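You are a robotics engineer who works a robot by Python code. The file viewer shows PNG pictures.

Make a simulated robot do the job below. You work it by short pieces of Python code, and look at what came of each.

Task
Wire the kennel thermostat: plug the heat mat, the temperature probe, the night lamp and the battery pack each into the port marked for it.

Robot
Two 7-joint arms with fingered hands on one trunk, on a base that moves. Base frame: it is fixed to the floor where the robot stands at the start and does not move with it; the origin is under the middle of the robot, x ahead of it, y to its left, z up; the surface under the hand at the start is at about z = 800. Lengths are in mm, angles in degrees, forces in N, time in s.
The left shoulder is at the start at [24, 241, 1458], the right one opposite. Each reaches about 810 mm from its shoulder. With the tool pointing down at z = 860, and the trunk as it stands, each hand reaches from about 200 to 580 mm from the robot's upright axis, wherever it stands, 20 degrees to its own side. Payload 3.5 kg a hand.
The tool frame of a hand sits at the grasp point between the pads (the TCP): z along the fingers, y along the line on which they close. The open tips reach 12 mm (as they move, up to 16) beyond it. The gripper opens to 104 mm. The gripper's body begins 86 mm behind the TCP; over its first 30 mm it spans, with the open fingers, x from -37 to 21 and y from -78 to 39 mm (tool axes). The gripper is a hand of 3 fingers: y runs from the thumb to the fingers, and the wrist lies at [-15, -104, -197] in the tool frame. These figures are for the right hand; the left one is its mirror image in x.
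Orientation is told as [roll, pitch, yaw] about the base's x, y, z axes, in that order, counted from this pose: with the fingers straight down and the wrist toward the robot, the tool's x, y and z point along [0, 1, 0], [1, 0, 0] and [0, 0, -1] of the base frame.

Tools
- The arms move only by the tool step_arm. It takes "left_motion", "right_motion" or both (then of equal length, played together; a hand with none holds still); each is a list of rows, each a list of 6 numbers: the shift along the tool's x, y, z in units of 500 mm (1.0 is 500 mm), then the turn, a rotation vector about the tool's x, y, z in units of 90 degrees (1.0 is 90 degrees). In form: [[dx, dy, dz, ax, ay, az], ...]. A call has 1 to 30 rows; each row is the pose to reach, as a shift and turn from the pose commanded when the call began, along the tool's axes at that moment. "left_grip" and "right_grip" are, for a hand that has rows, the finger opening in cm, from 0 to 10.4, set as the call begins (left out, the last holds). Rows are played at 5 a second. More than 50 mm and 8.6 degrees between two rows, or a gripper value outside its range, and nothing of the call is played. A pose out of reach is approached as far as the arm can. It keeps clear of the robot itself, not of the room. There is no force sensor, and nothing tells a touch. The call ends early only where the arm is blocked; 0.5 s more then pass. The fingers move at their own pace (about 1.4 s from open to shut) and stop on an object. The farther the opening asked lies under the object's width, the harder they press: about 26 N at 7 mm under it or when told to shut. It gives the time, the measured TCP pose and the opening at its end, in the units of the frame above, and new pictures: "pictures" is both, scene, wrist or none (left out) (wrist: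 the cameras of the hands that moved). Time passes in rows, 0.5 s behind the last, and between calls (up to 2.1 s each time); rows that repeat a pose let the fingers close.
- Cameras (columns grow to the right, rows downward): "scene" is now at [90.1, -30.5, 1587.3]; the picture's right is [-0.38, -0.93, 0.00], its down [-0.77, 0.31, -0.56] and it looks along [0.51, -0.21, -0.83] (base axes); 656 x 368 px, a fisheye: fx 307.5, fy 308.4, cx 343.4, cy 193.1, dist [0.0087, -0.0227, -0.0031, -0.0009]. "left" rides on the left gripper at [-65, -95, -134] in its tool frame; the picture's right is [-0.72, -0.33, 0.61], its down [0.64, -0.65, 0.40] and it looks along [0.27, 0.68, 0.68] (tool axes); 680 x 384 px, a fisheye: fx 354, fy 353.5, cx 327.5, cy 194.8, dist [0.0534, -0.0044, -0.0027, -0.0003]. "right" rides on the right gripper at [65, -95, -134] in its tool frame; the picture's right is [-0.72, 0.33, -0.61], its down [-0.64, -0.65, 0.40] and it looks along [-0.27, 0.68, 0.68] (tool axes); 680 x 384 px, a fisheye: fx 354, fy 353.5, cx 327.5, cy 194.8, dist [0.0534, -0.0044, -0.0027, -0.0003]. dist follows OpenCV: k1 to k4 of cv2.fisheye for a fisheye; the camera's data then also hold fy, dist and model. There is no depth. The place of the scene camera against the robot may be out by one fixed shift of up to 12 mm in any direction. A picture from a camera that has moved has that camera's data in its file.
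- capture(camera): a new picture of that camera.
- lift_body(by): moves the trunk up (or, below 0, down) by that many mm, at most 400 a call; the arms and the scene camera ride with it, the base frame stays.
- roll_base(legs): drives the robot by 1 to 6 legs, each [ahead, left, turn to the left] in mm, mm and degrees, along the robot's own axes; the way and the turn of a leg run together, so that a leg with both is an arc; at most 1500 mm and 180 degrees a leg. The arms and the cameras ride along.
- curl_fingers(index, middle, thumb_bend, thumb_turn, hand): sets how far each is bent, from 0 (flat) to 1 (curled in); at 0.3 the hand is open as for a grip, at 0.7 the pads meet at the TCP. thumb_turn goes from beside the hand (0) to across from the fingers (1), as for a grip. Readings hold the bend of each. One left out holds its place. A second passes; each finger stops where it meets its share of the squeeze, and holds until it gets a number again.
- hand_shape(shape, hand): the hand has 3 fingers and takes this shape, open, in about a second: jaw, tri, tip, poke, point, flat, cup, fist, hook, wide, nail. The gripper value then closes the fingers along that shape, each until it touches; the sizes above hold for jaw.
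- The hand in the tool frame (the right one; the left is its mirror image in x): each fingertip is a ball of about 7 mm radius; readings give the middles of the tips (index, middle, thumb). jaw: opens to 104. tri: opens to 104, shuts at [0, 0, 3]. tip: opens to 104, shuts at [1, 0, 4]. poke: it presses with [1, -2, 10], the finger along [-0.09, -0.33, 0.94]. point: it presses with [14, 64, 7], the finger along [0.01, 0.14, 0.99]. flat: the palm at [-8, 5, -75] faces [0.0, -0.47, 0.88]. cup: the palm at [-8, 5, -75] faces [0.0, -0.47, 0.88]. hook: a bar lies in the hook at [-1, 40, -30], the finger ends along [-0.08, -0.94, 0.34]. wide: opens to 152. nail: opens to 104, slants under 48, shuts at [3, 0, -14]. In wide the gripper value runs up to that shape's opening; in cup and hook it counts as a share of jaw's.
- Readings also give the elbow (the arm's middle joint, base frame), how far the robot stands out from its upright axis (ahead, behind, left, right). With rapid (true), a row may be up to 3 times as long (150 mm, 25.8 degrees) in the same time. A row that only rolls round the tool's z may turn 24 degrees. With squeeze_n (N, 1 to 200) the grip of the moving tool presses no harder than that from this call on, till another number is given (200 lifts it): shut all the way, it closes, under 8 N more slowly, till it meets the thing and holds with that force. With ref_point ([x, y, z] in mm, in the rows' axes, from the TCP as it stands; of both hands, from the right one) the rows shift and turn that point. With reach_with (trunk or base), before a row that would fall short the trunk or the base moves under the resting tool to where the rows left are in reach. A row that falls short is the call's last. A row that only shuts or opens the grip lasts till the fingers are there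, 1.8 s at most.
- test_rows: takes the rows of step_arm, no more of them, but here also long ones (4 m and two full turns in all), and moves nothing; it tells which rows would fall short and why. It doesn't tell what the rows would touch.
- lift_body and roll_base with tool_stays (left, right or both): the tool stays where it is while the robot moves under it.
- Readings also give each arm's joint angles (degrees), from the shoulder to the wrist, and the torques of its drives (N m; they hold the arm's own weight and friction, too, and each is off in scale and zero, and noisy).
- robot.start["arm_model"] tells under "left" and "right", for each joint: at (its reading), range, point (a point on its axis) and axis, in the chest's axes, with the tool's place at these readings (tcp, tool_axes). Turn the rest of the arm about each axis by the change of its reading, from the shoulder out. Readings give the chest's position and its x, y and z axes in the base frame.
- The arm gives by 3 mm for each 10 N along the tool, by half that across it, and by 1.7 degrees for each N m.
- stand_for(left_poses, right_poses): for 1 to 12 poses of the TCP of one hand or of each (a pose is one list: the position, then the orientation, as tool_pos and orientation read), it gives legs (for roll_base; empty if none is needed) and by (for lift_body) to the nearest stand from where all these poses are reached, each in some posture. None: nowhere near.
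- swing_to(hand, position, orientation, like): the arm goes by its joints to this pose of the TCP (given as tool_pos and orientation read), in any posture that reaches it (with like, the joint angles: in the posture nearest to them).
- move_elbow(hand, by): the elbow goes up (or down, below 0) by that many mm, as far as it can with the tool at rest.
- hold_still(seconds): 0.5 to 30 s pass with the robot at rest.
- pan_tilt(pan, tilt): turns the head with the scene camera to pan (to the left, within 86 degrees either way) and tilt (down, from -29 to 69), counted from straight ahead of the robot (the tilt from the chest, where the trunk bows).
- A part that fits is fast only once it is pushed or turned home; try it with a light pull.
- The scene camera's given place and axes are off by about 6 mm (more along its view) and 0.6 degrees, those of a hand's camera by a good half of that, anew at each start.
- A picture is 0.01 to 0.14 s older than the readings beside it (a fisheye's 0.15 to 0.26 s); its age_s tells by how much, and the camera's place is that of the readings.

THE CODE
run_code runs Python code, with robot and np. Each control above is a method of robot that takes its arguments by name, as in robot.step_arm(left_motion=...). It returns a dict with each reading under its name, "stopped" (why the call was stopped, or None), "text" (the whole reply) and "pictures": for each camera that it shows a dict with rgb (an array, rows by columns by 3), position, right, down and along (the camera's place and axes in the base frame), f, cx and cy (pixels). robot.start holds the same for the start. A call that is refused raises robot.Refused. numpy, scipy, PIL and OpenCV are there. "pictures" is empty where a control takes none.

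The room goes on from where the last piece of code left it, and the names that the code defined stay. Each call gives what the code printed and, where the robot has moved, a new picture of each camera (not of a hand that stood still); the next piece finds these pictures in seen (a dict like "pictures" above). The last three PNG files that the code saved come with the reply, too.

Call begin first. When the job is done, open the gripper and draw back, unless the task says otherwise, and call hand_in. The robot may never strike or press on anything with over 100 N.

Request:
begin()

```text
The code runs in /workdir/runs/start0.
time_s: 0.0
left_tool_pos: [522.1, 64.5, 1175.9]
left_orientation: [-0.1, 0.0, -0.1]
left_grip_width: 103.8
left_shape: jaw
left_bend: [0.3, 0.3, 0.3, 0.97]
left_fingertips: [[-6.0, 58.3, 3.2], [11.0, 59.1, 4.0], [0.1, -59.2, 2.1]]
left_joint angles: [43.5, 7.9, -41.6, 95.3, 9.8, -94.4, 42.1]
left_joint torques: [13.01, -1.43, 3.53, 3.64, -0.3, 0.47, 0.13]
left_elbow: [245.4, 266.9, 1250.6]
right_tool_pos: [425.8, -373.7, 1094.6]
right_orientation: [0.0, 0.0, -0.1]
right_grip_width: 103.7
right_shape: jaw
right_bend: [0.3, 0.3, 0.3, 0.97]
right_fingertips: [[6.3, 58.3, 3.4], [-10.7, 59.0, 3.8], [-0.3, -59.3, 2.9]]
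right_joint angles: [1.3, 49.3, -6.0, 112.2, 36.6, -66.0, 22.5]
right_joint torques: [9.09, 6.2, 4.08, 4.05, -0.04, 0.71, -0.09]
right_elbow: [53.0, -465.7, 1258.5]
trunk travel left (down, up): [-552.0, 202.0]
robot x, y, heading: [0.4, -3.4, -0.0]
stands out: [598.0, 240.0, 329.0, 542.0]
chest position: [3.6, 0.4, 1458.4]
chest axes: [[0.9999, 0.0, -0.0115], [0.0, 1.0, 0.0], [0.0115, 0.0, 0.9999]]
head pan, tilt: [-22.3, 56.2]
at 0 s; pictures: scene, right, left
```

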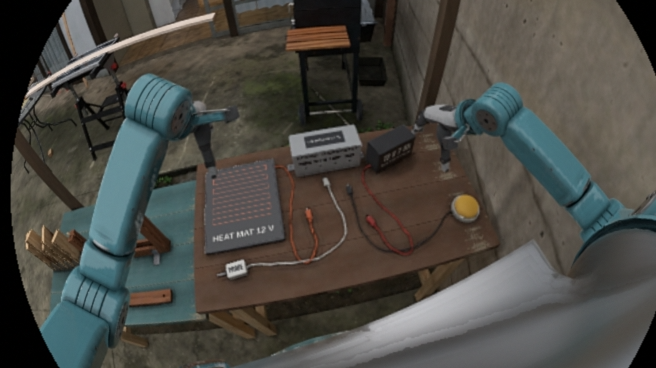

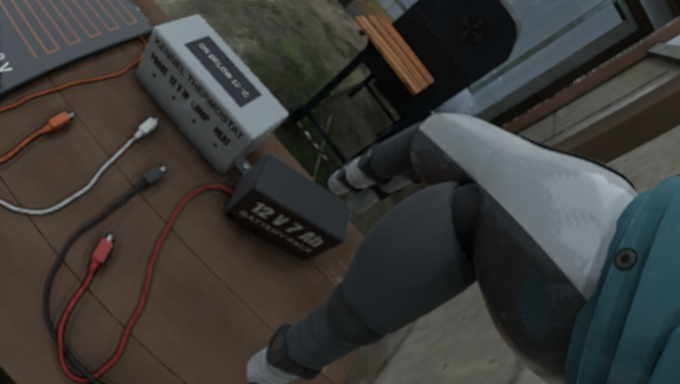

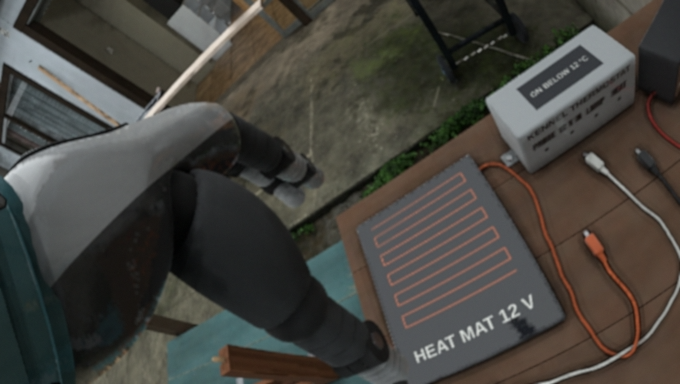

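```python
import cv2
from PIL import Image
s=robot.start
print(s.keys())
for k,p in s['pictures'].items():
    print(k,{a:b for a,b in p.items() if a!='rgb'})
print(s['arm_model'])
def up(p,box,name,k=4):
    im=Image.fromarray(p['rgb']).crop(box); im=im.resize((im.width*k,im.height*k),Image.BICUBIC); im.save(name)
up(s['pictures']['scene'],(180,100,500,320),'a.png',4)
up(s['pictures']['right'],(0,0,360,384),'b.png',3)
up(s['pictures']['left'],(440,0,680,300),'c.png',4)
```

```text
dict_keys(['stopped', 'text', 'time_s', 'left_tool_pos', 'left_orientation', 'left_grip_width', 'left_shape', 'left_bend', 'left_fingertips', 'left_joint angles', 'left_joint torques', 'left_elbow', 'right_tool_pos', 'right_orientation', 'right_grip_width', 'right_shape', 'right_bend', 'right_fingertips', 'right_joint angles', 'right_joint torques', 'right_elbow', 'trunk travel left (down, up)', 'robot x, y, heading', 'stands out', 'chest position', 'chest axes', 'head pan, tilt', 'pictures', 'arm_model'])
scene {'position': array([  90.1,  -30.5, 1587.3]), 'right': array([-0.3787, -0.9255,  0.    ]), 'down': array([-0.7695,  0.3149, -0.5556]), 'along': array([ 0.5142, -0.2104, -0.8314]), 'f': 307.5, 'cx': 343.4, 'cy': 193.1, 'fy': 308.4, 'dist': array([ 0.0087, -0.0227, -0.0031, -0.0009]), 'model': 'fisheye', 'age_s': 0.168}
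right {'position': array([ 331.8, -308.7, 1229.6]), 'right': array([ 0.3262, -0.719 ,  0.6137]), 'down': array([-0.6524, -0.6411, -0.4042]), 'along': array([ 0.6839, -0.2686, -0.6783]), 'f': 354.0, 'cx': 327.5, 'cy': 194.8, 'fy': 353.5, 'dist': array([ 0.0534, -0.0044, -0.0027, -0.0003]), 'model': 'fisheye', 'age_s': 0.213}
left {'position': array([ 4.2530e+02, -9.0000e-01,  1.3098e+03]), 'right': array([-0.3258, -0.7197, -0.613 ]), 'down': array([-0.6521,  0.6406, -0.4055]), 'along': array([ 0.6845,  0.2677, -0.6781]), 'f': 354.0, 'cx': 327.5, 'cy': 194.8, 'fy': 353.5, 'dist': array([ 0.0534, -0.0044, -0.0027, -0.0003]), 'model': 'fisheye', 'age_s': 0.239}
{'left': {'at': [43.51, 7.87, -41.62, 95.29, 9.79, -94.43, 42.06], 'range': [[-66.0, 170.0], [-23.0, 147.0], [-147.0, 147.0], [2.0, 144.0], [-164.0, 164.0], [-115.0, 115.0], [-172.0, 172.0]], 'point': [[20.0, 173.5, 0.0], [20.0, 240.5, 0.0], [81.7, 252.9, -65.0], [243.1, 262.9, -203.8], [312.2, 205.6, -177.4], [414.3, 79.2, -80.3], [447.9, 79.2, -123.8]], 'axis': [[0.0, -1.0, 0.0], [0.7252, 0.0, 0.6885], [-0.682, -0.1369, 0.7184], [-0.4112, -0.7405, -0.5315], [-0.5393, 0.6677, -0.5131], [-0.5302, -0.7426, -0.4092], [-0.6107, -0.0004, 0.7919]], 'slides': [False, False, False, False, False, False, False], 'tcp': [521.0, 64.1, -276.4], 'tool_axes': [[-0.0005, 1.0, 0.0001], [0.9999, 0.0005, 0.0111], [0.0111, 0.0001, -0.9999]]}, 'right': {'at': [1.29, 49.28, -6.01, 112.18, 36.6, -65.99, 22.45], 'range': [[-66.0, 170.0], [-23.0, 147.0], [-147.0, 147.0], [2.0, 144.0], [-164.0, 164.0], [-115.0, 115.0], [-172.0, 172.0]], 'point': [[20.0, -173.5, 0.0], [20.0, -240.5, 0.0], [21.3, -309.1, -59.0], [53.1, -467.1, -198.4], [145.9, -455.4, -199.1], [319.5, -389.3, -162.4], [353.1, -389.3, -206.0]], 'axis': [[0.0, -1.0, 0.0], [-0.9997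, 0.0, -0.0226], [0.0147, -0.7579, -0.6523], [0.0876, -0.6488, 0.7559], [0.9168, 0.3493, 0.1936], [0.3027, -0.9239, 0.2339], [0.611, -0.0002, -0.7916]], 'slides': [False, False, False, False, False, False, False], 'tcp': [426.2, -374.3, -358.5], 'tool_axes': [[-0.0004, 1.0, -0.0006], [0.9999, 0.0004, 0.0116], [0.0116, -0.0006, -0.9999]]}}
at 0 s; pictures: a.png, b.png, c.png
```

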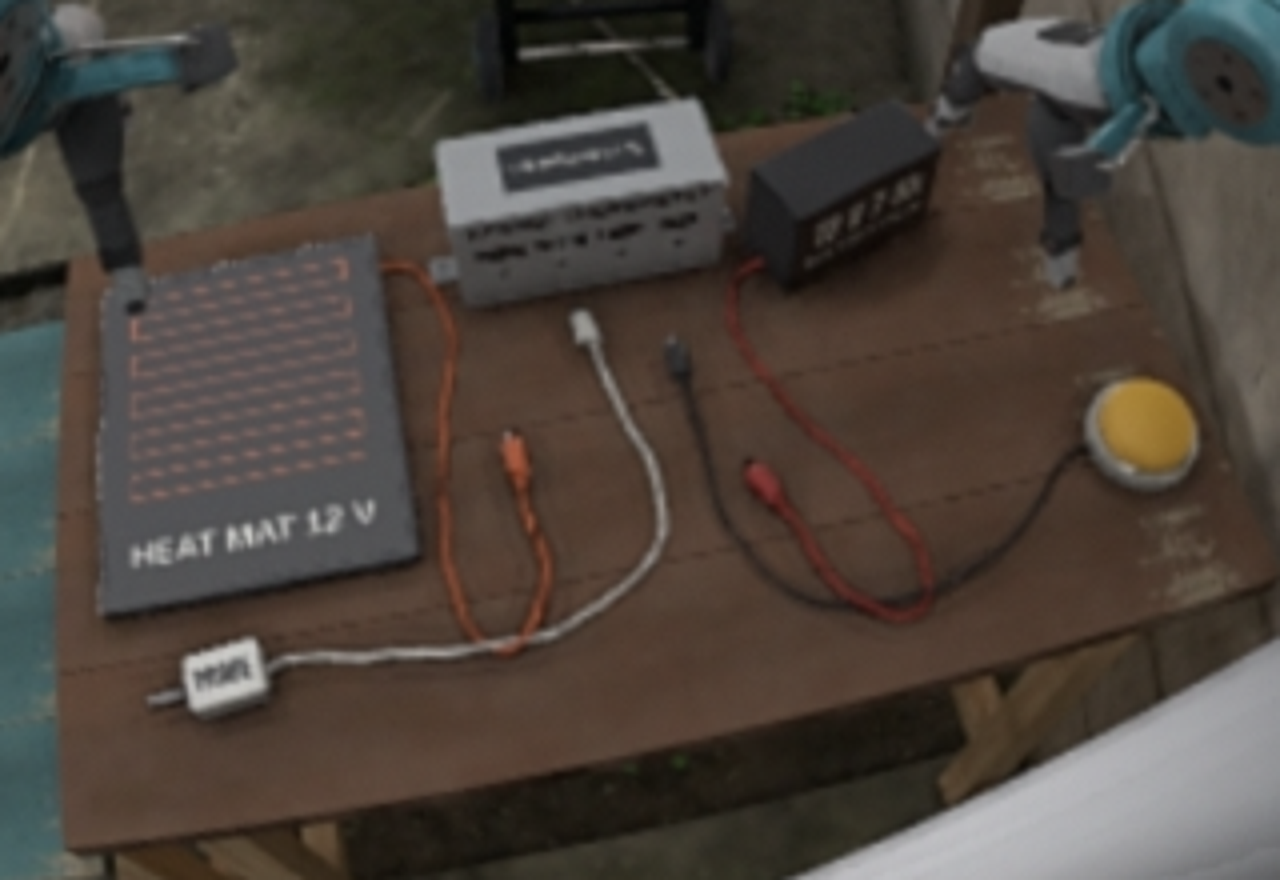

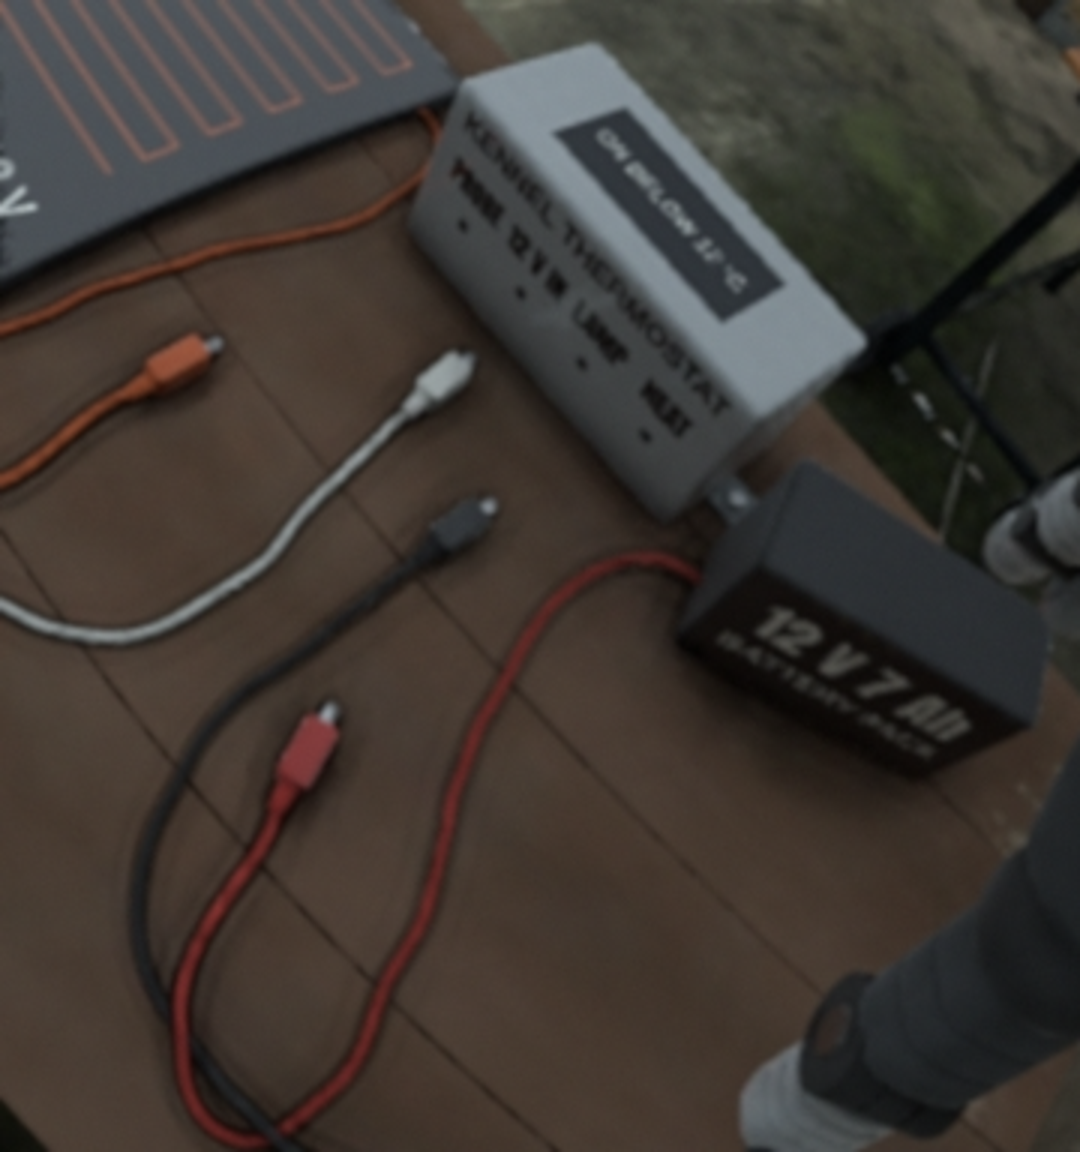

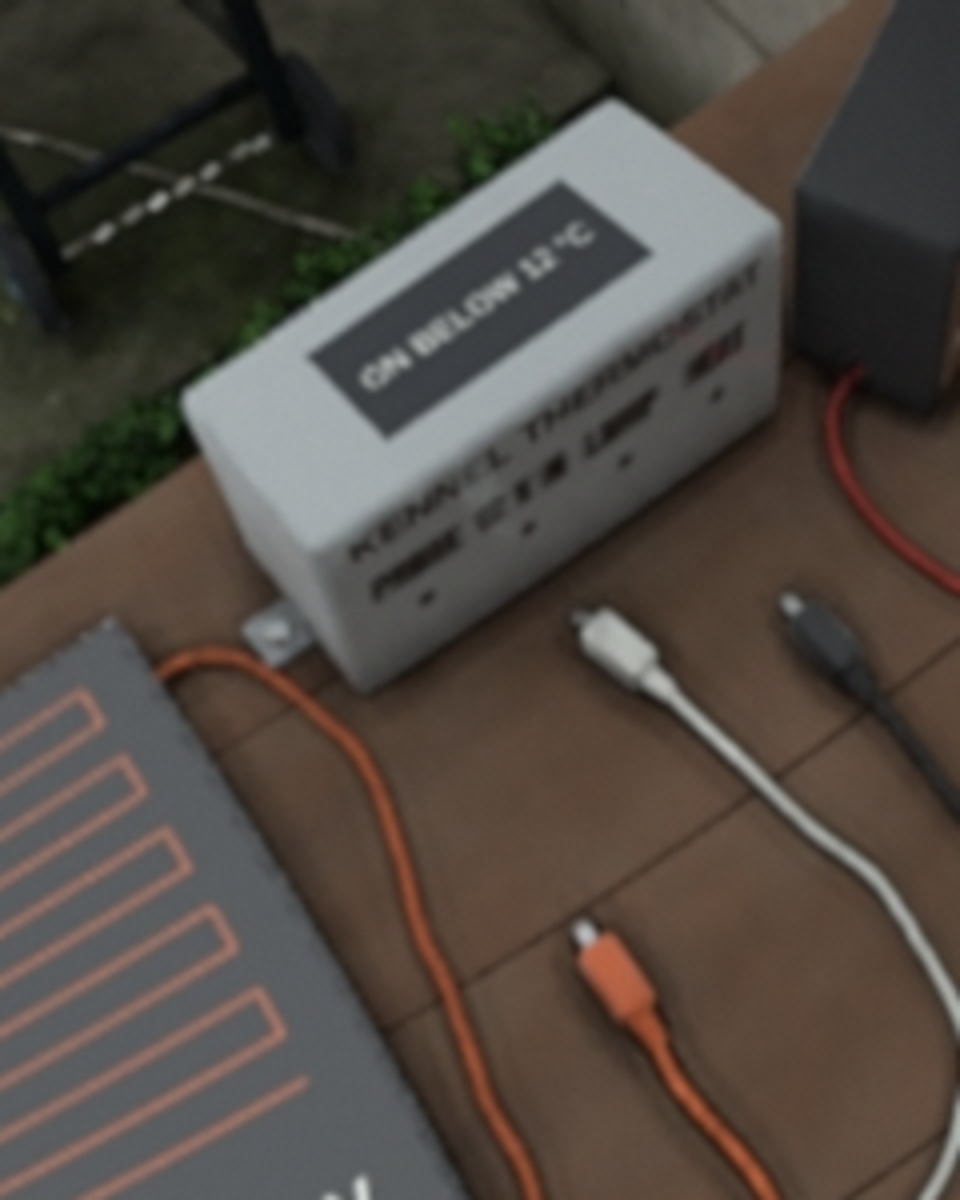

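```python
from scipy.spatial.transform import Rotation as Rot
from scipy.optimize import least_squares
np.set_printoptions(precision=2,suppress=True,linewidth=150)
def KD(p):
    return np.array([[p['f'],0,p['cx']],[0,p['fy'],p['cy']],[0,0,1.]]),np.array(p['dist'],float)
def CR(p):
    M=np.array([p['right'],p['down'],p['along']],float).T
    u,_,vt=np.linalg.svd(M); return u@vt
def ray(p,uv):
    x=(uv[0]-p['cx'])/p['f']; y=(uv[1]-p['cy'])/p['fy']; td=np.hypot(x,y); k=p['dist']; t=td
    for i in range(20):
        t-= (t*(1+k[0]*t**2+k[1]*t**4+k[2]*t**6+k[3]*t**8)-td)/(1+3*k[0]*t**2+5*k[1]*t**4+7*k[2]*t**6+9*k[3]*t**8)
    d=np.array([np.sin(t)*x/max(td,1e-9),np.sin(t)*y/max(td,1e-9),np.cos(t)])
    return np.array(p['position'],float),CR(p)@d
def proj(p,P):
    P=np.asarray(P,float); q=(P-p['position'])@CR(p)
    r=np.hypot(q[...,0],q[...,1]); t=np.arctan2(r,q[...,2]); k=p['dist']
    td=t*(1+k[0]*t**2+k[1]*t**4+k[2]*t**6+k[3]*t**8); r=np.maximum(r,1e-9)
    return np.stack([p['cx']+p['f']*td*q[...,0]/r,p['cy']+p['fy']*td*q[...,1]/r],-1)
def onz(p,uv,z):
    o,d=ray(p,uv); return o+d*(z-o[2])/d[2]
def tri(*obs):
    A=np.zeros((3,3));b=np.zeros(3)
    for p,uv in obs:
        o,d=ray(p,uv); M=np.eye(3)-np.outer(d,d); A+=M;b+=M@o
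    X=np.linalg.solve(A,b)
    return X,[np.round(proj(p,X)-uv,1) for p,uv in obs]
P0=s['pictures']
S=lambda x,y:(P0['scene'],(180+(x+.5)/4-.5,100+(y+.5)/4-.5))
R_=lambda x,y:(P0['right'],((x+.5)/3-.5,(y+.5)/3-.5))
L_=lambda x,y:(P0['left'],(440+(x+.5)/4-.5,(y+.5)/4-.5))
for n,o in dict(probe=[S(505,272),R_(463,226),L_(427,597)],v12=[S(563,263),R_(521,293),L_(529,528)],lamp=[S(622,253),R_(582,364),L_(626,460)],heat=[S(680,242),R_(645,436),L_(716,395)],
  orange=[S(516,458),R_(177,362),L_(616,975)],white=[S(585,328),R_(443,378),L_(617,645)],black=[S(678,358),R_(460,525),L_(825,635)],red=[S(765,482),R_(307,750)],
  tfl=[S(450,225),R_(463,88),L_(312,550)],tfr=[S(728,180),R_(757,425),L_(778,222)],tbl=[S(437,145),R_(595,43),L_(185,400)],tbr=[S(695,98),R_(865,342),L_(612,98)],
  bfl=[S(468,308),R_(411,228),L_(365,692)],bfr=[S(720,262),R_(665,520),L_(778,410)]).items():
    print(n,*tri(*o))
for n,o in dict(t1=S(68,850),t2=S(1278,585),t3=S(70,260),t4=S(1020,90),lamp=S(1142,440),probe=S(225,680),bat1=S(785,288),bat2=S(925,220)).items(): print(n,onz(*o,800))
```

```text
probe [ 670.25 -145.73  848.99] [array([0.6, 1.8]), array([ 2. , -2.4]), array([-0.7, -0.7])]
v12 [ 662.21 -190.35  849.41] [array([0.7, 1.4]), array([ 1.7, -2.2]), array([-0.7, -0.4])]
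lamp [ 654.6  -235.43  849.41] [array([0.5, 1.3]), array([ 1.8, -2.1]), array([-0.4, -0.3])]
heat [ 647.63 -280.11  849.29] [array([0.2, 1.5]), array([ 2.1, -2. ]), array([-0. , -0.6])]
orange [ 532.16 -105.3   819.15] [array([0.7, 0.9]), array([ 1. , -2.1]), array([-0.4, -0.1])]
white [ 618.57 -190.02  819.9 ] [array([0.4, 1.5]), array([ 1.8, -2.4]), array([-0.1, -0.6])]
black [ 565.62 -244.83  821.69] [array([0.3, 1.3]), array([ 1.6, -2.3]), array([ 0.2, -0.5])]
red [ 445.03 -260.71  826.36] [array([0.4, 0.4]), array([ 0.4, -1.4])]
tfl [ 680.43 -113.15  907.14] [array([0.9, 2.1]), array([ 2.9, -2.9]), array([-1.3, -0.2])]
tfr [ 645.24 -316.1   907.95] [array([-0.1,  1.6]), array([ 3.7, -2.2]), array([0.4, 0.4])]
tbl [ 761.94 -125.6   910.02] [array([0.6, 1.7]), array([ 2.1, -1.7]), array([-1.2, -0.5])]
tbr [ 730.21 -327.98  910.92] [array([0.5, 2. ]), array([ 3.1, -2.3]), array([-1. , -0.3])]
bfl [ 679.02 -113.58  809.74] [array([0.7, 1.5]), array([ 1.2, -1.9]), array([-0.8, -1. ])]
bfr [ 641.56 -312.08  816.59] [array([-0.1,  1.5]), array([ 1.2, -1.3]), array([-0. , -1.6])]
t1 [368.3  288.27 800.  ]
t2 [ 221.39 -593.25  800.  ]
t3 [888.7  208.91 800.  ]
t4 [ 747.34 -679.04  800.  ]
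lamp [ 375.13 -559.18  800.  ]
probe [453.77 144.57 800.  ]
bat1 [ 614.48 -359.01  800.  ]
bat2 [ 635.97 -504.49  800.  ]
at 0 s; pictures: none, as the robot has not moved
```

```python
R0=np.array([[0,1,0],[1,0,0],[0,0,-1.]]).T
def o2R(o): return Rot.from_euler('xyz',o,degrees=True).as_matrix()@R0
def R2o(R): return Rot.from_matrix(R@R0.T).as_euler('xyz',degrees=True)
last=dict(s)
def upd(r):
    global last
    for k,v in r.items():
        if k!='pictures': last[k]=v
    if r.get('stopped'): print('STOPPED',r['stopped'])
    return r
def pose(h): return np.array(last[h+'_tool_pos'],float),o2R(last[h+'_orientation'])
def mkrows(p0,Ra,p1,Rb,step=40,ang=7.5,n=None):
    d=Ra.T@(np.array(p1,float)-p0); w=Rot.from_matrix(Ra.T@Rb).as_rotvec(degrees=True)
    if n is None: n=max(1,int(np.ceil(max(np.linalg.norm(d)/step,np.linalg.norm(w)/ang))))
    return [list(np.r_[d*(i+1)/n/500,w*(i+1)/n/90]) for i in range(n)]
def show(h=None):
    for a in ([h] if h else ['left','right']):
        print(a,last[a+'_tool_pos'],last[a+'_orientation'],'w',last[a+'_grip_width'],'J',last[a+'_joint angles'],'elb',last[a+'_elbow'],'t',last['time_s'])
def tiltR(yaw,tilt,h='right'):
    # grip across a plug heading 'yaw'; fingers leaning forward by 'tilt'
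    base=o2R([0,0,90 if h=='right' else -90])
    return Rot.from_euler('z',yaw,degrees=True).as_matrix()@Rot.from_euler('y',-tilt,degrees=True).as_matrix()@base
for tilt in (0,20,35):
    R=tiltR(-9.5,tilt); o=list(R2o(R))
    ps=[[640,-145,849]+o,[620,-280,849]+o,[532,-105,815]+list(R2o(tiltR(-5,tilt))),[445,-260,815]+list(R2o(tiltR(15,tilt))),[618,-190,815]+o,[560,-200,950]+o]
    print(tilt,np.round(o),R[:,2],robot.stand_for(right_poses=ps)['text'])
```

```text
0 [ 0.  0. 80.] [ 0.  0. -1.] legs: [[75.0, 0.0, 0.0]]
by: -400.0
20 [-20.   0.  80.] [ 0.34 -0.06 -0.94] legs: []
by: -400.0
35 [-35.   0.  80.] [ 0.57 -0.09 -0.82] legs: []
by: -300.0
at 0 s; pictures: scene
```

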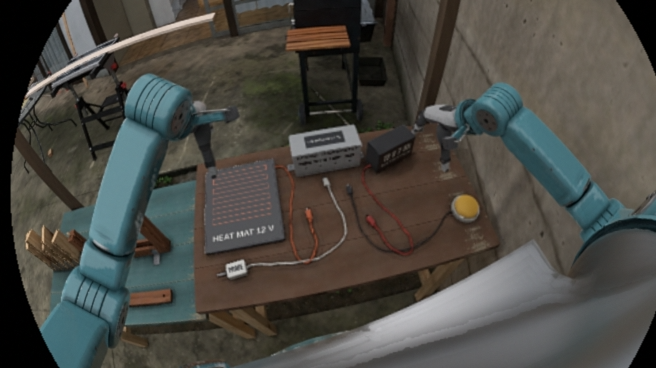

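```python
for uv in [(393,60),(400,90),(412,120)]: print(onz(P0['scene'],uv,0))
r=upd(robot.pan_tilt(pan=-65,tilt=50)); A1=r['pictures']['scene']; up(A1,(0,0,656,368),'a.png',2)
r=upd(robot.pan_tilt(pan=0,tilt=69)); A2=r['pictures']['scene']; up(A2,(0,0,656,368),'b.png',2)
r=upd(robot.pan_tilt(pan=-20,tilt=50))
print(r['text'])
```

```text
[ 2321.31 -1462.82     0.  ]
[ 1864.42 -1277.79     0.  ]
[ 1496.24 -1176.3     -0.  ]
time_s: 4.5
left_tool_pos: [522.1, 64.5, 1175.9]
left_orientation: [-0.1, 0.0, -0.1]
left_grip_width: 103.8
left_shape: jaw
left_bend: [0.3, 0.3, 0.3, 0.97]
left_fingertips: [[-6.0, 58.3, 3.2], [11.0, 59.1, 4.0], [0.1, -59.2, 2.1]]
left_joint angles: [43.5, 7.9, -41.6, 95.3, 9.8, -94.4, 42.1]
left_joint torques: [13.01, -1.7, 3.36, 3.67, -0.27, 0.45, 0.14]
left_elbow: [245.4, 266.9, 1250.6]
right_tool_pos: [425.8, -373.7, 1094.6]
right_orientation: [0.0, 0.0, -0.1]
right_grip_width: 103.7
right_shape: jaw
right_bend: [0.3, 0.3, 0.3, 0.97]
right_fingertips: [[6.3, 58.3, 3.4], [-10.7, 59.0, 3.8], [-0.3, -59.3, 2.9]]
right_joint angles: [1.3, 49.3, -6.0, 112.2, 36.6, -66.0, 22.5]
right_joint torques: [9.43, 6.34, 3.99, 4.12, 0.0, 0.73, -0.08]
right_elbow: [53.0, -465.7, 1258.5]
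trunk travel left (down, up): [-552.0, 202.0]
robot x, y, heading: [0.4, -3.4, -0.0]
stands out: [598.0, 240.0, 329.0, 542.0]
chest position: [3.6, 0.4, 1458.4]
chest axes: [[0.9999, 0.0, -0.0115], [0.0, 1.0, 0.0], [0.0115, 0.0, 0.9999]]
head pan, tilt: [-20.1, 50.0]
at 4 s; pictures: scene, a.png, b.png
```

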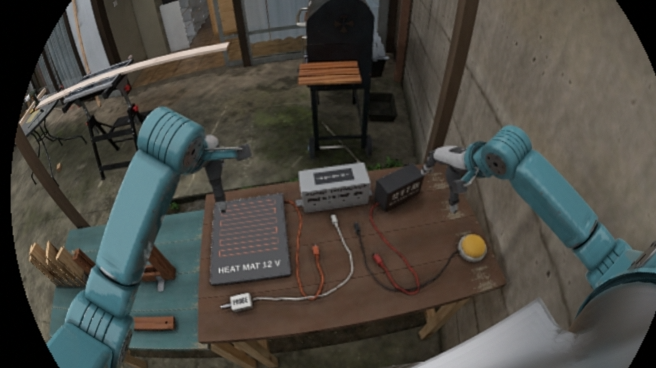

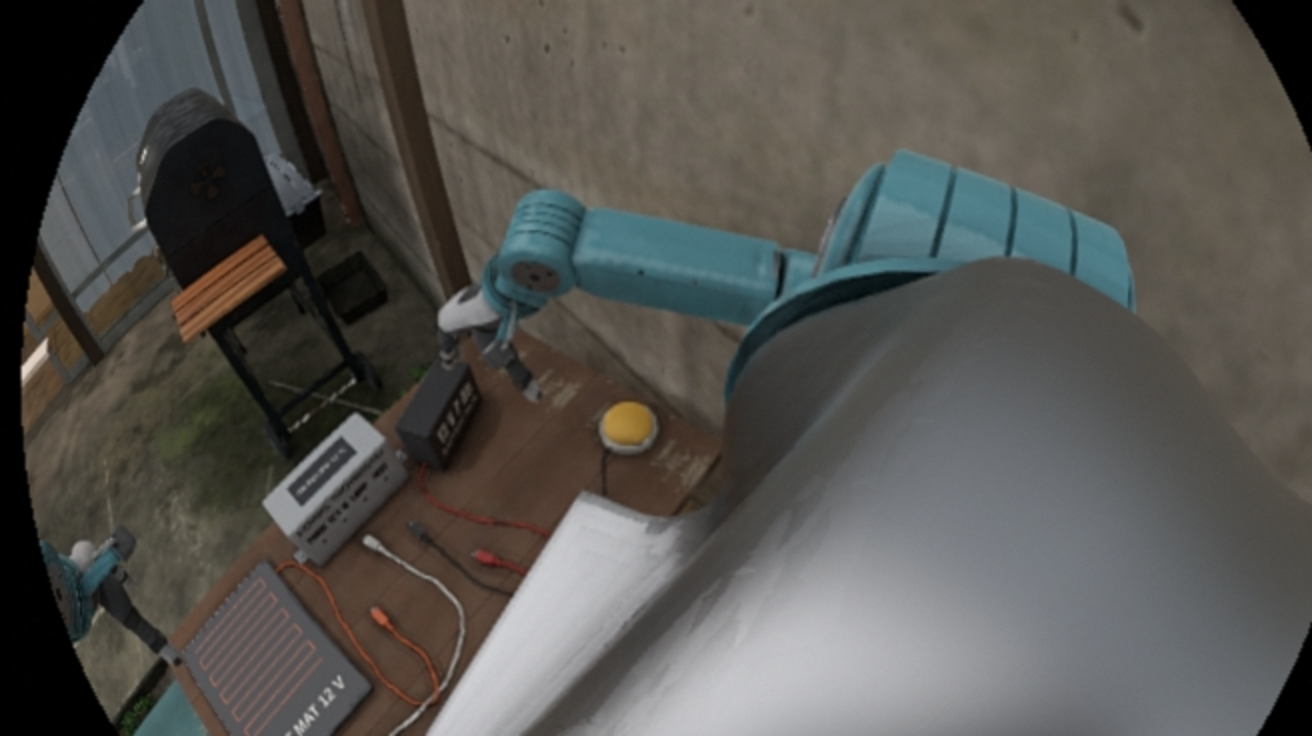

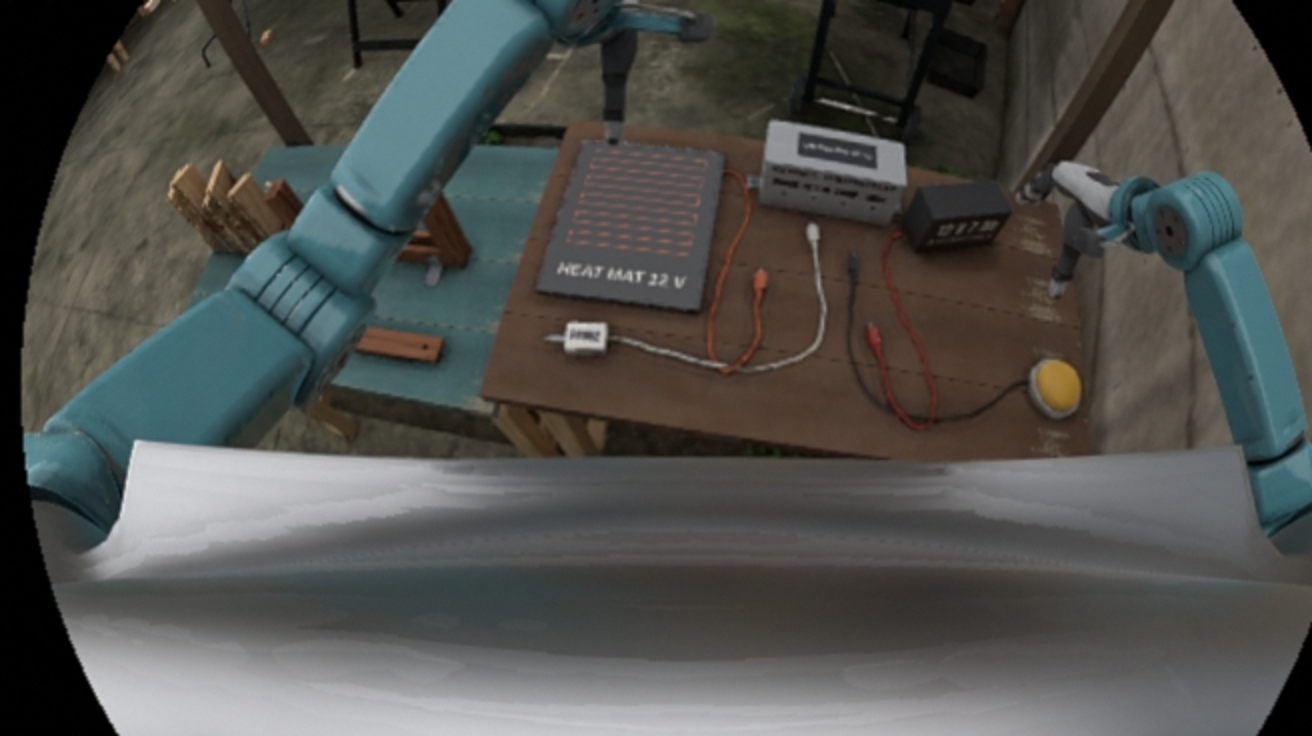

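```python
r=upd(robot.lift_body(by=-150,tool_stays='both')); print(r['text'])
```

```text
time_s: 7.4
left_tool_pos: [521.5, 65.5, 1175.3]
left_orientation: [-0.1, 0.0, -0.1]
left_grip_width: 103.8
left_shape: jaw
left_bend: [0.3, 0.3, 0.3, 0.97]
left_fingertips: [[-6.0, 58.3, 3.2], [11.0, 59.1, 4.0], [0.1, -59.2, 2.1]]
left_joint angles: [64.3, 5.8, -38.3, 100.8, 20.9, -115.2, 43.7]
left_joint torques: [13.57, -1.62, 3.76, 2.12, -0.36, 0.54, 0.12]
left_elbow: [316.9, 255.6, 1179.0]
right_tool_pos: [426.4, -373.7, 1097.6]
right_orientation: [0.0, 0.0, -0.1]
right_grip_width: 103.7
right_shape: jaw
right_bend: [0.3, 0.3, 0.3, 0.97]
right_fingertips: [[6.3, 58.3, 3.4], [-10.7, 59.0, 3.8], [-0.3, -59.3, 2.9]]
right_joint angles: [14.9, 60.0, 3.1, 125.5, 53.5, -86.9, 28.8]
right_joint torques: [9.09, 7.91, 4.32, 2.65, -0.19, 0.79, -0.06]
right_elbow: [101.1, -503.0, 1166.1]
trunk travel left (down, up): [-402.0, 352.0]
robot x, y, heading: [0.4, -3.4, -0.0]
stands out: [598.0, 240.0, 317.0, 578.0]
chest position: [21.4, 0.9, 1308.0]
chest axes: [[0.9982, 0.0, -0.0604], [-0.0001, 1.0, -0.0008], [0.0604, 0.0008, 0.9982]]
head pan, tilt: [-20.1, 50.0]
at 7 s; pictures: scene
```

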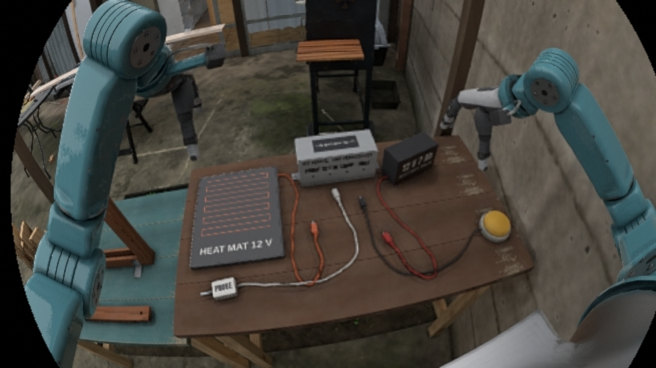

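```python
r=upd(robot.lift_body(by=-100)); show(); print(last['chest position'],last['chest axes'],last['stands out'])
def test(h,p,R):
    p0,Ra=pose(h); rows=mkrows(p0,Ra,p,R)
    print(len(rows),robot.test_rows(**{h+'_motion':rows})['text'])
test('right',[540,-170,920],tiltR(-9.5,20))
```

```text
STOPPED the arm was blocked; the commanded pose is now the measured one
left [523.7, 66.8, 1158.1] [-0.2, 0.1, -0.1] w 103.8 J [64.6, 6.6, -39.2, 101.3, 21.7, -114.8, 44.6] elb [320.2, 257.2, 1163.9] t 8.9
right [427.6, -373.9, 1080.2] [-0.1, 0.0, -0.1] w 103.7 J [14.2, 60.5, 3.4, 125.6, 53.6, -85.9, 28.9] elb [100.9, -505.2, 1151.9] t 8.9
[23.8, 1.9, 1294.4] [[0.9977, -0.0004, -0.0684], [0.0003, 1.0, -0.0022], [0.0684, 0.0022, 0.9977]] [600.0, 240.0, 323.0, 578.0]
12 every row is in reach
right fingertips at the last pose, as now bent (base frame): [[545.0, -113.0, 915.0], [561.0, -115.0, 920.0], [531.0, -229.0, 918.0]]
at 9 s; pictures: scene, right, left
```

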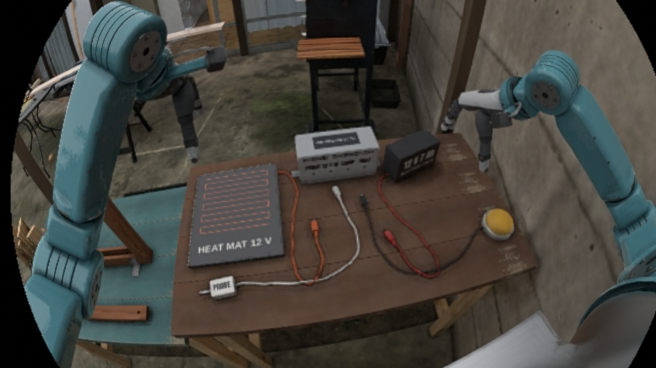

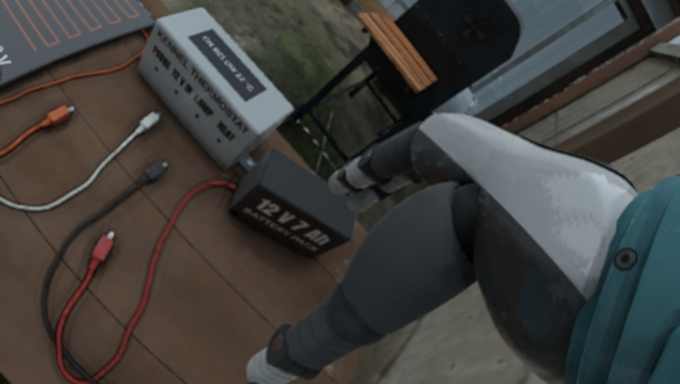

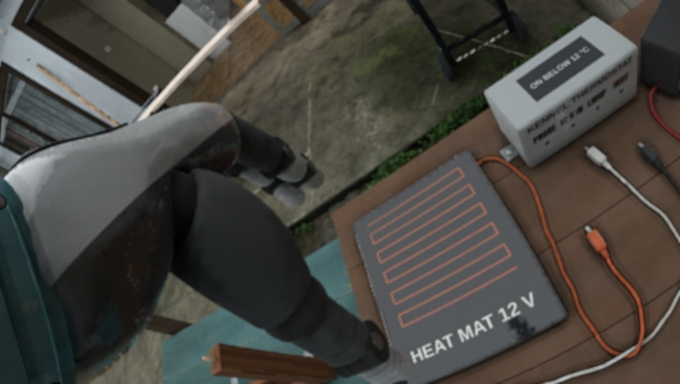

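```python
print(r['text'])
test('left',[480,120,1030],o2R([0,-20,0]))
```

```text
time_s: 8.9
left_tool_pos: [523.7, 66.8, 1158.1]
left_orientation: [-0.2, 0.1, -0.1]
left_grip_width: 103.8
left_shape: jaw
left_bend: [0.3, 0.3, 0.3, 0.97]
left_fingertips: [[-6.0, 58.3, 3.2], [11.0, 59.1, 4.0], [0.1, -59.2, 2.1]]
left_joint angles: [64.6, 6.6, -39.2, 101.3, 21.7, -114.8, 44.6]
left_joint torques: [13.9, -0.84, 3.52, 2.01, -0.33, 0.5, 0.16]
left_elbow: [320.2, 257.2, 1163.9]
right_tool_pos: [427.6, -373.9, 1080.2]
right_orientation: [-0.1, 0.0, -0.1]
right_grip_width: 103.7
right_shape: jaw
right_bend: [0.3, 0.3, 0.3, 0.97]
right_fingertips: [[6.3, 58.3, 3.4], [-10.7, 59.0, 3.8], [-0.3, -59.3, 2.9]]
right_joint angles: [14.2, 60.5, 3.4, 125.6, 53.6, -85.9, 28.9]
right_joint torques: [8.27, 5.68, 4.54, 2.89, -0.23, 0.55, -0.13]
right_elbow: [100.9, -505.2, 1151.9]
trunk travel left (down, up): [-388.0, 366.0]
robot x, y, heading: [0.3, -3.5, -0.0]
stands out: [600.0, 240.0, 323.0, 578.0]
chest position: [23.8, 1.9, 1294.4]
chest axes: [[0.9977, -0.0004, -0.0684], [0.0003, 1.0, -0.0022], [0.0684, 0.0022, 0.9977]]
head pan, tilt: [-20.1, 50.0]
stopped: the arm was blocked; the commanded pose is now the measured one
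4 every row is in reach
left fingertips at the last pose, as now bent (base frame): [[535.0, 112.0, 1048.0], [536.0, 129.0, 1047.0], [424.0, 118.0, 1009.0]]
at 9 s; pictures: scene
```

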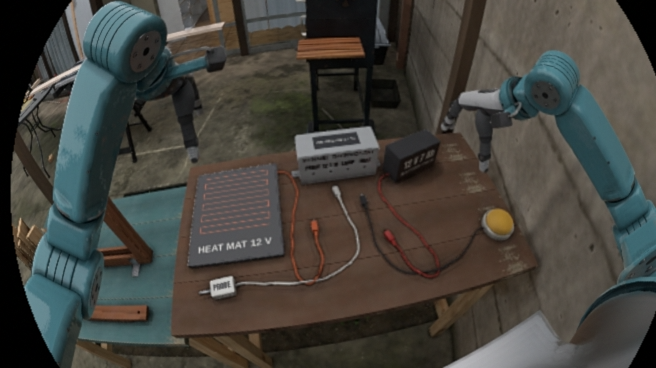

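```python
def move(h,p,R,grip=None,step=40,ang=7.5,n=None,pics='none',hold=0,check=True,**kw):
    p0,Ra=pose(h); rows=mkrows(p0,Ra,p,R,step,ang,n); rows+= [rows[-1]]*hold
    if check:
        t=robot.test_rows(**{h+'_motion':rows})['text']
        if 'every row is in reach' not in t:
            print('NOT MOVED:',t); return None
    a={h+'_motion':rows,'pictures':pics}; a.update(kw)
    if grip is not None: a[h+'_grip']=grip
    return upd(robot.step_arm(**a))
r=move('left',[430,100,1020],o2R([0,0,-70]))
show(); print(last['chest position'],last['chest axes'])
```

```text
STOPPED stopped in row 2 (right hand): the arm was blocked; the commanded pose is now the measured one
left [522.1, 64.0, 1156.0] [0.1, 0.0, -1.4] w 103.8 J [64.1, 7.2, -39.1, 102.0, 22.6, -114.1, 43.8] elb [315.6, 257.1, 1162.9] t 9.7
right [428.7, -374.0, 1077.9] [0.4, -0.1, 0.0] w 103.7 J [14.2, 59.2, 3.9, 125.5, 53.1, -86.5, 28.2] elb [99.0, -502.3, 1147.6] t 9.7
[24.5, -0.8, 1294.9] [[0.9977, -0.0001, -0.0679], [0.0001, 1.0, 0.0005], [0.0679, -0.0005, 0.9977]]
at 10 s; pictures: scene
```

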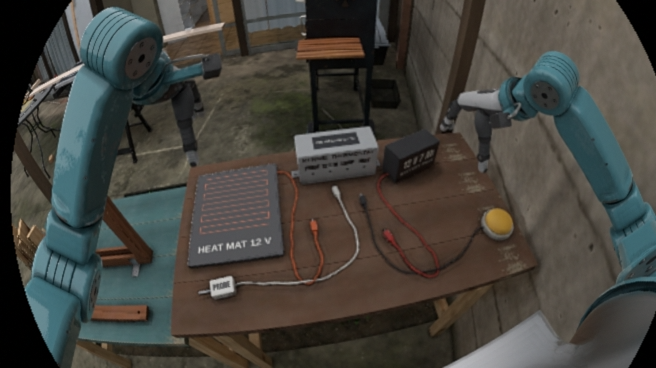

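```python
print(last['right_joint torques'],last['stands out'])
r=upd(robot.move_elbow(hand='right',by=-70)); show(); print(last['right_joint torques'],last['stands out'],last['chest position'],last['chest axes'])
r=upd(robot.pan_tilt(pan=-80,tilt=45)); A3=r['pictures']['scene']; up(A3,(0,0,656,368),'a.png',2)
```

```text
[9.2, 6.33, 4.36, 2.75, 0.04, 0.82, -0.08] [598.0, 240.0, 323.0, 578.0]
left [522.2, 64.5, 1157.2] [-0.1, 0.0, -1.1] w 103.8 J [64.2, 7.1, -39.1, 102.0, 22.4, -114.4, 44.1] elb [315.6, 257.1, 1162.9] t 10.7
right [428.7, -374.0, 1078.5] [0.5, -0.2, 0.0] w 103.7 J [18.3, 40.6, 12.3, 125.5, 43.5, -101.6, 14.9] elb [128.7, -441.1, 1082.6] t 10.7
[11.18, 6.19, 2.65, 3.45, -0.06, 0.65, -0.08] [598.0, 240.0, 323.0, 513.0] [24.3, 0.9, 1295.0] [[0.9977, 0.0, -0.0681], [0.0, 1.0, -0.0002], [0.0681, 0.0002, 0.9977]]
at 12 s; pictures: scene, a.png
```

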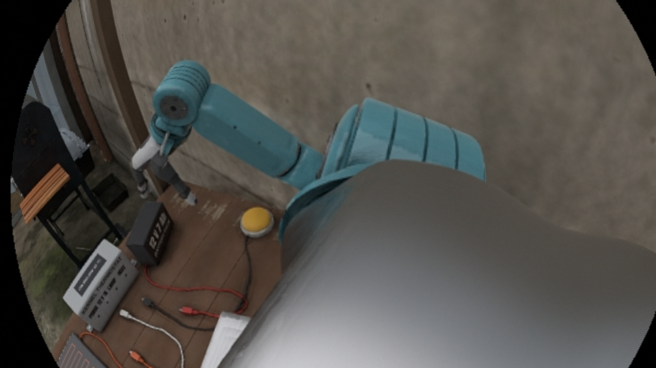

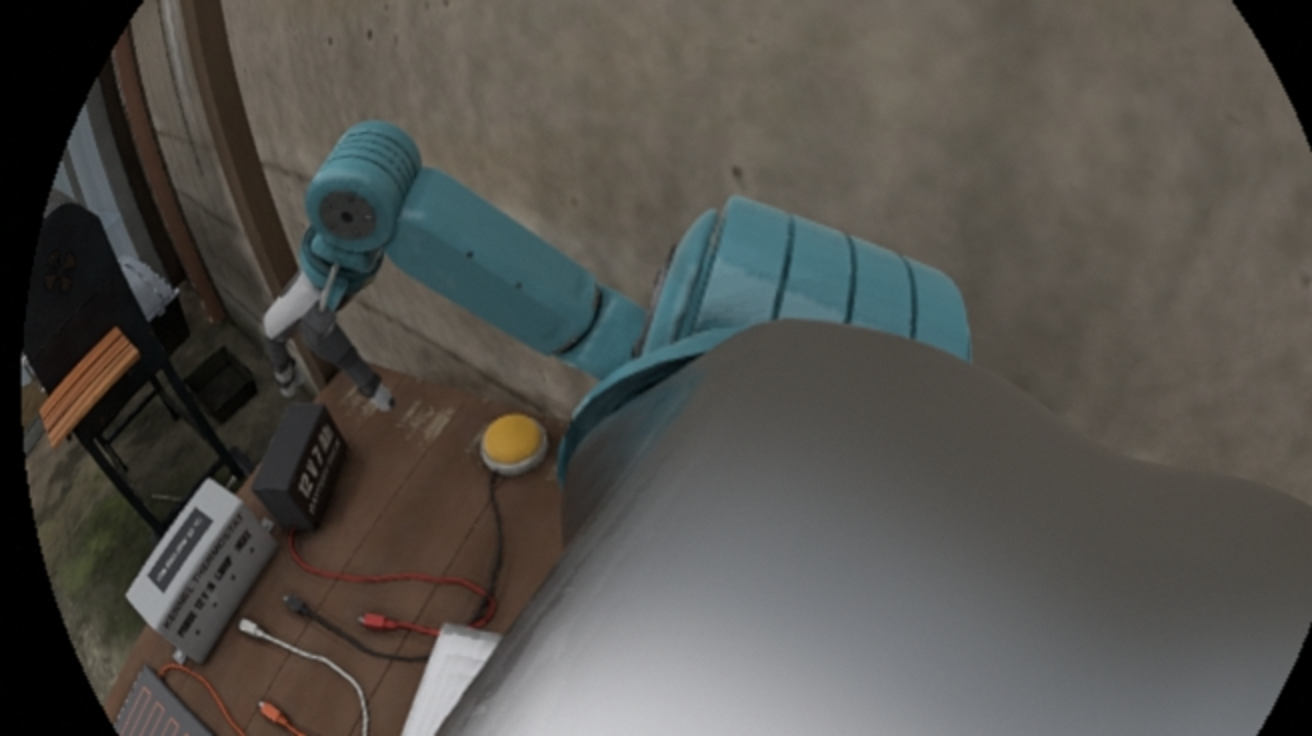

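```python
print(tri((A1,(1130/2,17/2)),(A3,(736/2,172/2))))
g=lambda p:cv2.cvtColor(p['rgb'],cv2.COLOR_RGB2GRAY)
sift=cv2.SIFT_create(contrastThreshold=0.005)
def matchtri(a,b):
    k1,d1=sift.detectAndCompute(g(a),None);k2,d2=sift.detectAndCompute(g(b),None)
    out=[]
    for m,n in cv2.BFMatcher().knnMatch(d1,d2,k=2):
        if m.distance<0.75*n.distance:
            X,e=tri((a,k1[m.queryIdx].pt),(b,k2[m.trainIdx].pt))
            if np.abs(e).max()<1.5: out.append(X)
    return np.array(out)
X=matchtri(A1,A3); print(X[(X[:,1]<-500)&(X[:,0]<1500)])
print(onz(A3,(515/2,440/2),830))
```

```text
(array([  70.4 ,  141.36, 1587.66]), [array([-187.9,  137.3]), array([ 3683.2, -3839.1])])
[[1441.08 -607.9   800.93]
 [ 622.84 -512.28 1423.31]
 [ 778.52 -642.98 1396.87]
 [ 749.7  -619.13 1380.29]
 [1039.07 -944.91 1300.78]
 [1111.73 -993.41 1143.49]
 [1040.76 -940.33 1133.32]
 [1011.41 -945.85 1237.25]
 [ 971.77 -926.26 1313.85]
 [ 971.77 -926.26 1313.85]
 [1085.38 -979.48 1071.96]
 [1026.56 -949.07 1168.74]
 [1012.04 -938.03 1137.94]
 [1025.64 -943.91 1039.27]
 [1036.4  -951.73 1014.09]
 [1036.4  -951.73 1014.09]
 [ 945.44 -921.34 1199.18]
 [ 911.71 -896.23 1144.2 ]
 [ 819.48 -858.74 1216.2 ]
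 [ 814.01 -861.92 1235.96]
 [ 650.77 -792.76 1346.55]
 [ 636.83 -782.17 1278.46]
 [ 590.75 -768.2  1333.72]
 [ 593.68 -772.35 1333.09]
 [ 589.39 -766.08 1319.29]
 [ 593.16 -771.15 1305.13]
 [ 560.02 -605.44  813.28]
 [ 560.02 -605.44  813.28]
 [ 546.26 -598.39  812.07]
 [ 525.57 -565.18  815.31]
 [ 523.95 -579.38  811.4 ]
 [ 495.27 -552.55  820.92]
 [ 523.01 -602.76  810.64]
 [ 498.08 -598.78  814.19]
 [ 498.08 -598.78  814.19]
 [ 521.1  -739.78 1310.27]
 [ 539.96 -753.44 1212.41]
 [ 488.56 -589.28  812.6 ]
 [ 520.87 -746.47 1293.58]
 [ 520.87 -746.47 1293.58]
 [ 512.99 -735.8  1260.12]
 [ 393.24 -514.03  797.58]
 [ 386.12 -509.47  831.07]
 [ 463.8  -719.93 1226.2 ]
 [ 444.05 -714.9  1213.06]
 [ 431.75 -705.22 1279.93]
 [ 420.54 -698.98 1317.77]
 [ 418.68 -704.06 1278.34]
 [ 418.11 -700.81 1217.11]
 [ 418.11 -700.81 1217.11]
 [ 397.83 -685.39 1243.55]
 [ 389.81 -687.42 1275.73]
 [ 379.69 -636.36  801.63]
 [ 364.17 -621.65  798.47]
 [ 370.03 -675.89 1316.08]
 [ 375.32 -683.49 1247.72]
 [ 365.95 -682.57 1334.06]
 [ 346.66 -667.31 1294.23]
 [ 347.29 -670.94 1311.24]
 [ 337.37 -658.5  1227.94]
 [ 331.18 -658.12 1214.01]
 [ 334.38 -667.53 1232.75]
 [ 327.26 -655.15 1322.26]
 [ 327.87 -659.87 1279.03]
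 [ 327.87 -659.87 1279.03]
 [ 328.13 -660.52 1258.78]
 [ 315.01 -656.98 1223.34]
 [ 314.75 -655.72 1326.65]
 [ 303.17 -651.23 1247.19]
 [ 292.65 -645.87 1312.06]
 [ 250.33 -625.9  1225.76]
 [ 256.6  -642.79 1261.26]
 [ 235.6  -621.86 1241.73]
 [ 225.72 -619.31 1300.96]
 [ 209.11 -610.4  1304.53]
 [ 198.11 -610.62 1280.2 ]
 [ 198.11 -610.62 1280.2 ]
 [ 189.53 -611.87 1284.58]
 [ 145.51 -582.96 1336.64]]
[ 370.94 -555.46  830.  ]
at 12 s; pictures: none, as the robot has not moved
```

```python
def wallgap():
    e=last['right_elbow']; return round((e[1]+530+0.405*e[0])/1.079-75)
upd(robot.pan_tilt(pan=-20,tilt=42))
r=move('left',[430,100,1020],o2R([0,0,-70]))
show(); print(wallgap(),last['chest position'],last['chest axes'])
```

```text
left [429.6, 99.4, 1017.9] [0.2, -0.1, -70.2] w 103.8 J [42.3, 31.5, -37.2, 112.0, 64.9, -83.3, -17.7] elb [225.6, 383.7, 1097.0] t 16.6
right [428.4, -374.2, 1078.4] [0.3, 0.0, 0.0] w 103.7 J [18.4, 40.8, 12.1, 125.5, 43.5, -101.6, 15.0] elb [128.4, -440.2, 1082.3] t 16.6
56 [24.0, 0.5, 1294.8] [[0.9977, 0.0, -0.068], [0.0, 1.0, 0.0001], [0.068, -0.0001, 0.9977]]
at 17 s; pictures: scene, left
```

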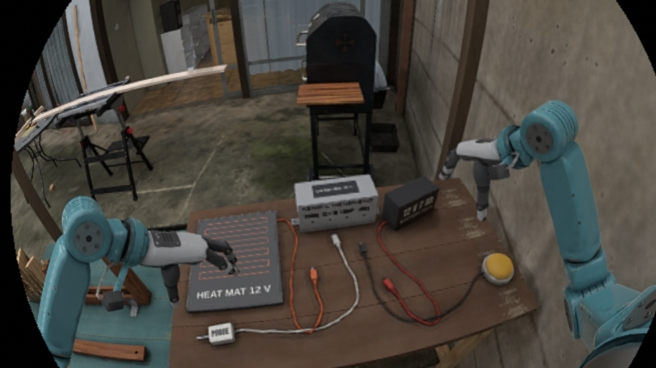

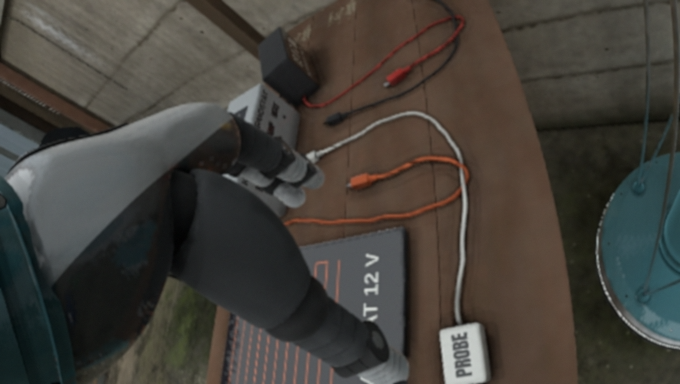

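```python
r=upd(robot.roll_base(legs=[[50,70,0]])); show(); print(wallgap(),last['robot x, y, heading'],last['chest position'])
r=upd(robot.lift_body(by=-50)); show(); print(wallgap(),last['robot x, y, heading'],last['chest position'],last['chest axes'])
test('right',[540,-170,920],tiltR(-9.5,20))
```

```text
left [478.9, 171.7, 1020.0] [0.1, -0.1, -69.9] w 103.8 J [42.3, 31.5, -37.2, 112.0, 64.8, -83.3, -17.5] elb [277.0, 451.6, 1097.8] t 17.9
right [477.8, -303.3, 1078.3] [0.3, 0.0, 0.0] w 103.7 J [18.3, 40.8, 12.1, 125.6, 43.5, -101.7, 15.1] elb [180.4, -369.7, 1079.4] t 17.9
141 [49.0, 71.0, 0.1] [73.5, 71.0, 1293.4]
left [477.6, 171.0, 969.7] [0.2, -0.1, -69.9] w 103.8 J [45.8, 35.3, -41.3, 114.9, 66.6, -79.9, -14.2] elb [285.8, 470.2, 1057.7] t 19.2
right [476.3, -303.6, 1028.5] [0.3, -0.1, 0.0] w 103.7 J [14.9, 51.2, 10.4, 127.9, 50.1, -94.1, 23.2] elb [161.1, -410.3, 1065.3] t 19.2
96 [49.2, 71.3, 0.1] [84.9, 70.0, 1244.1] [[0.9951, 0.0001, -0.0988], [-0.0001, 1.0, -0.0001], [0.0988, 0.0001, 0.9951]]
12 every row is in reach
right fingertips at the last pose, as now bent (base frame): [[546.0, -112.0, 915.0], [562.0, -114.0, 920.0], [532.0, -228.0, 918.0]]
at 19 s; pictures: scene, right, left
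```

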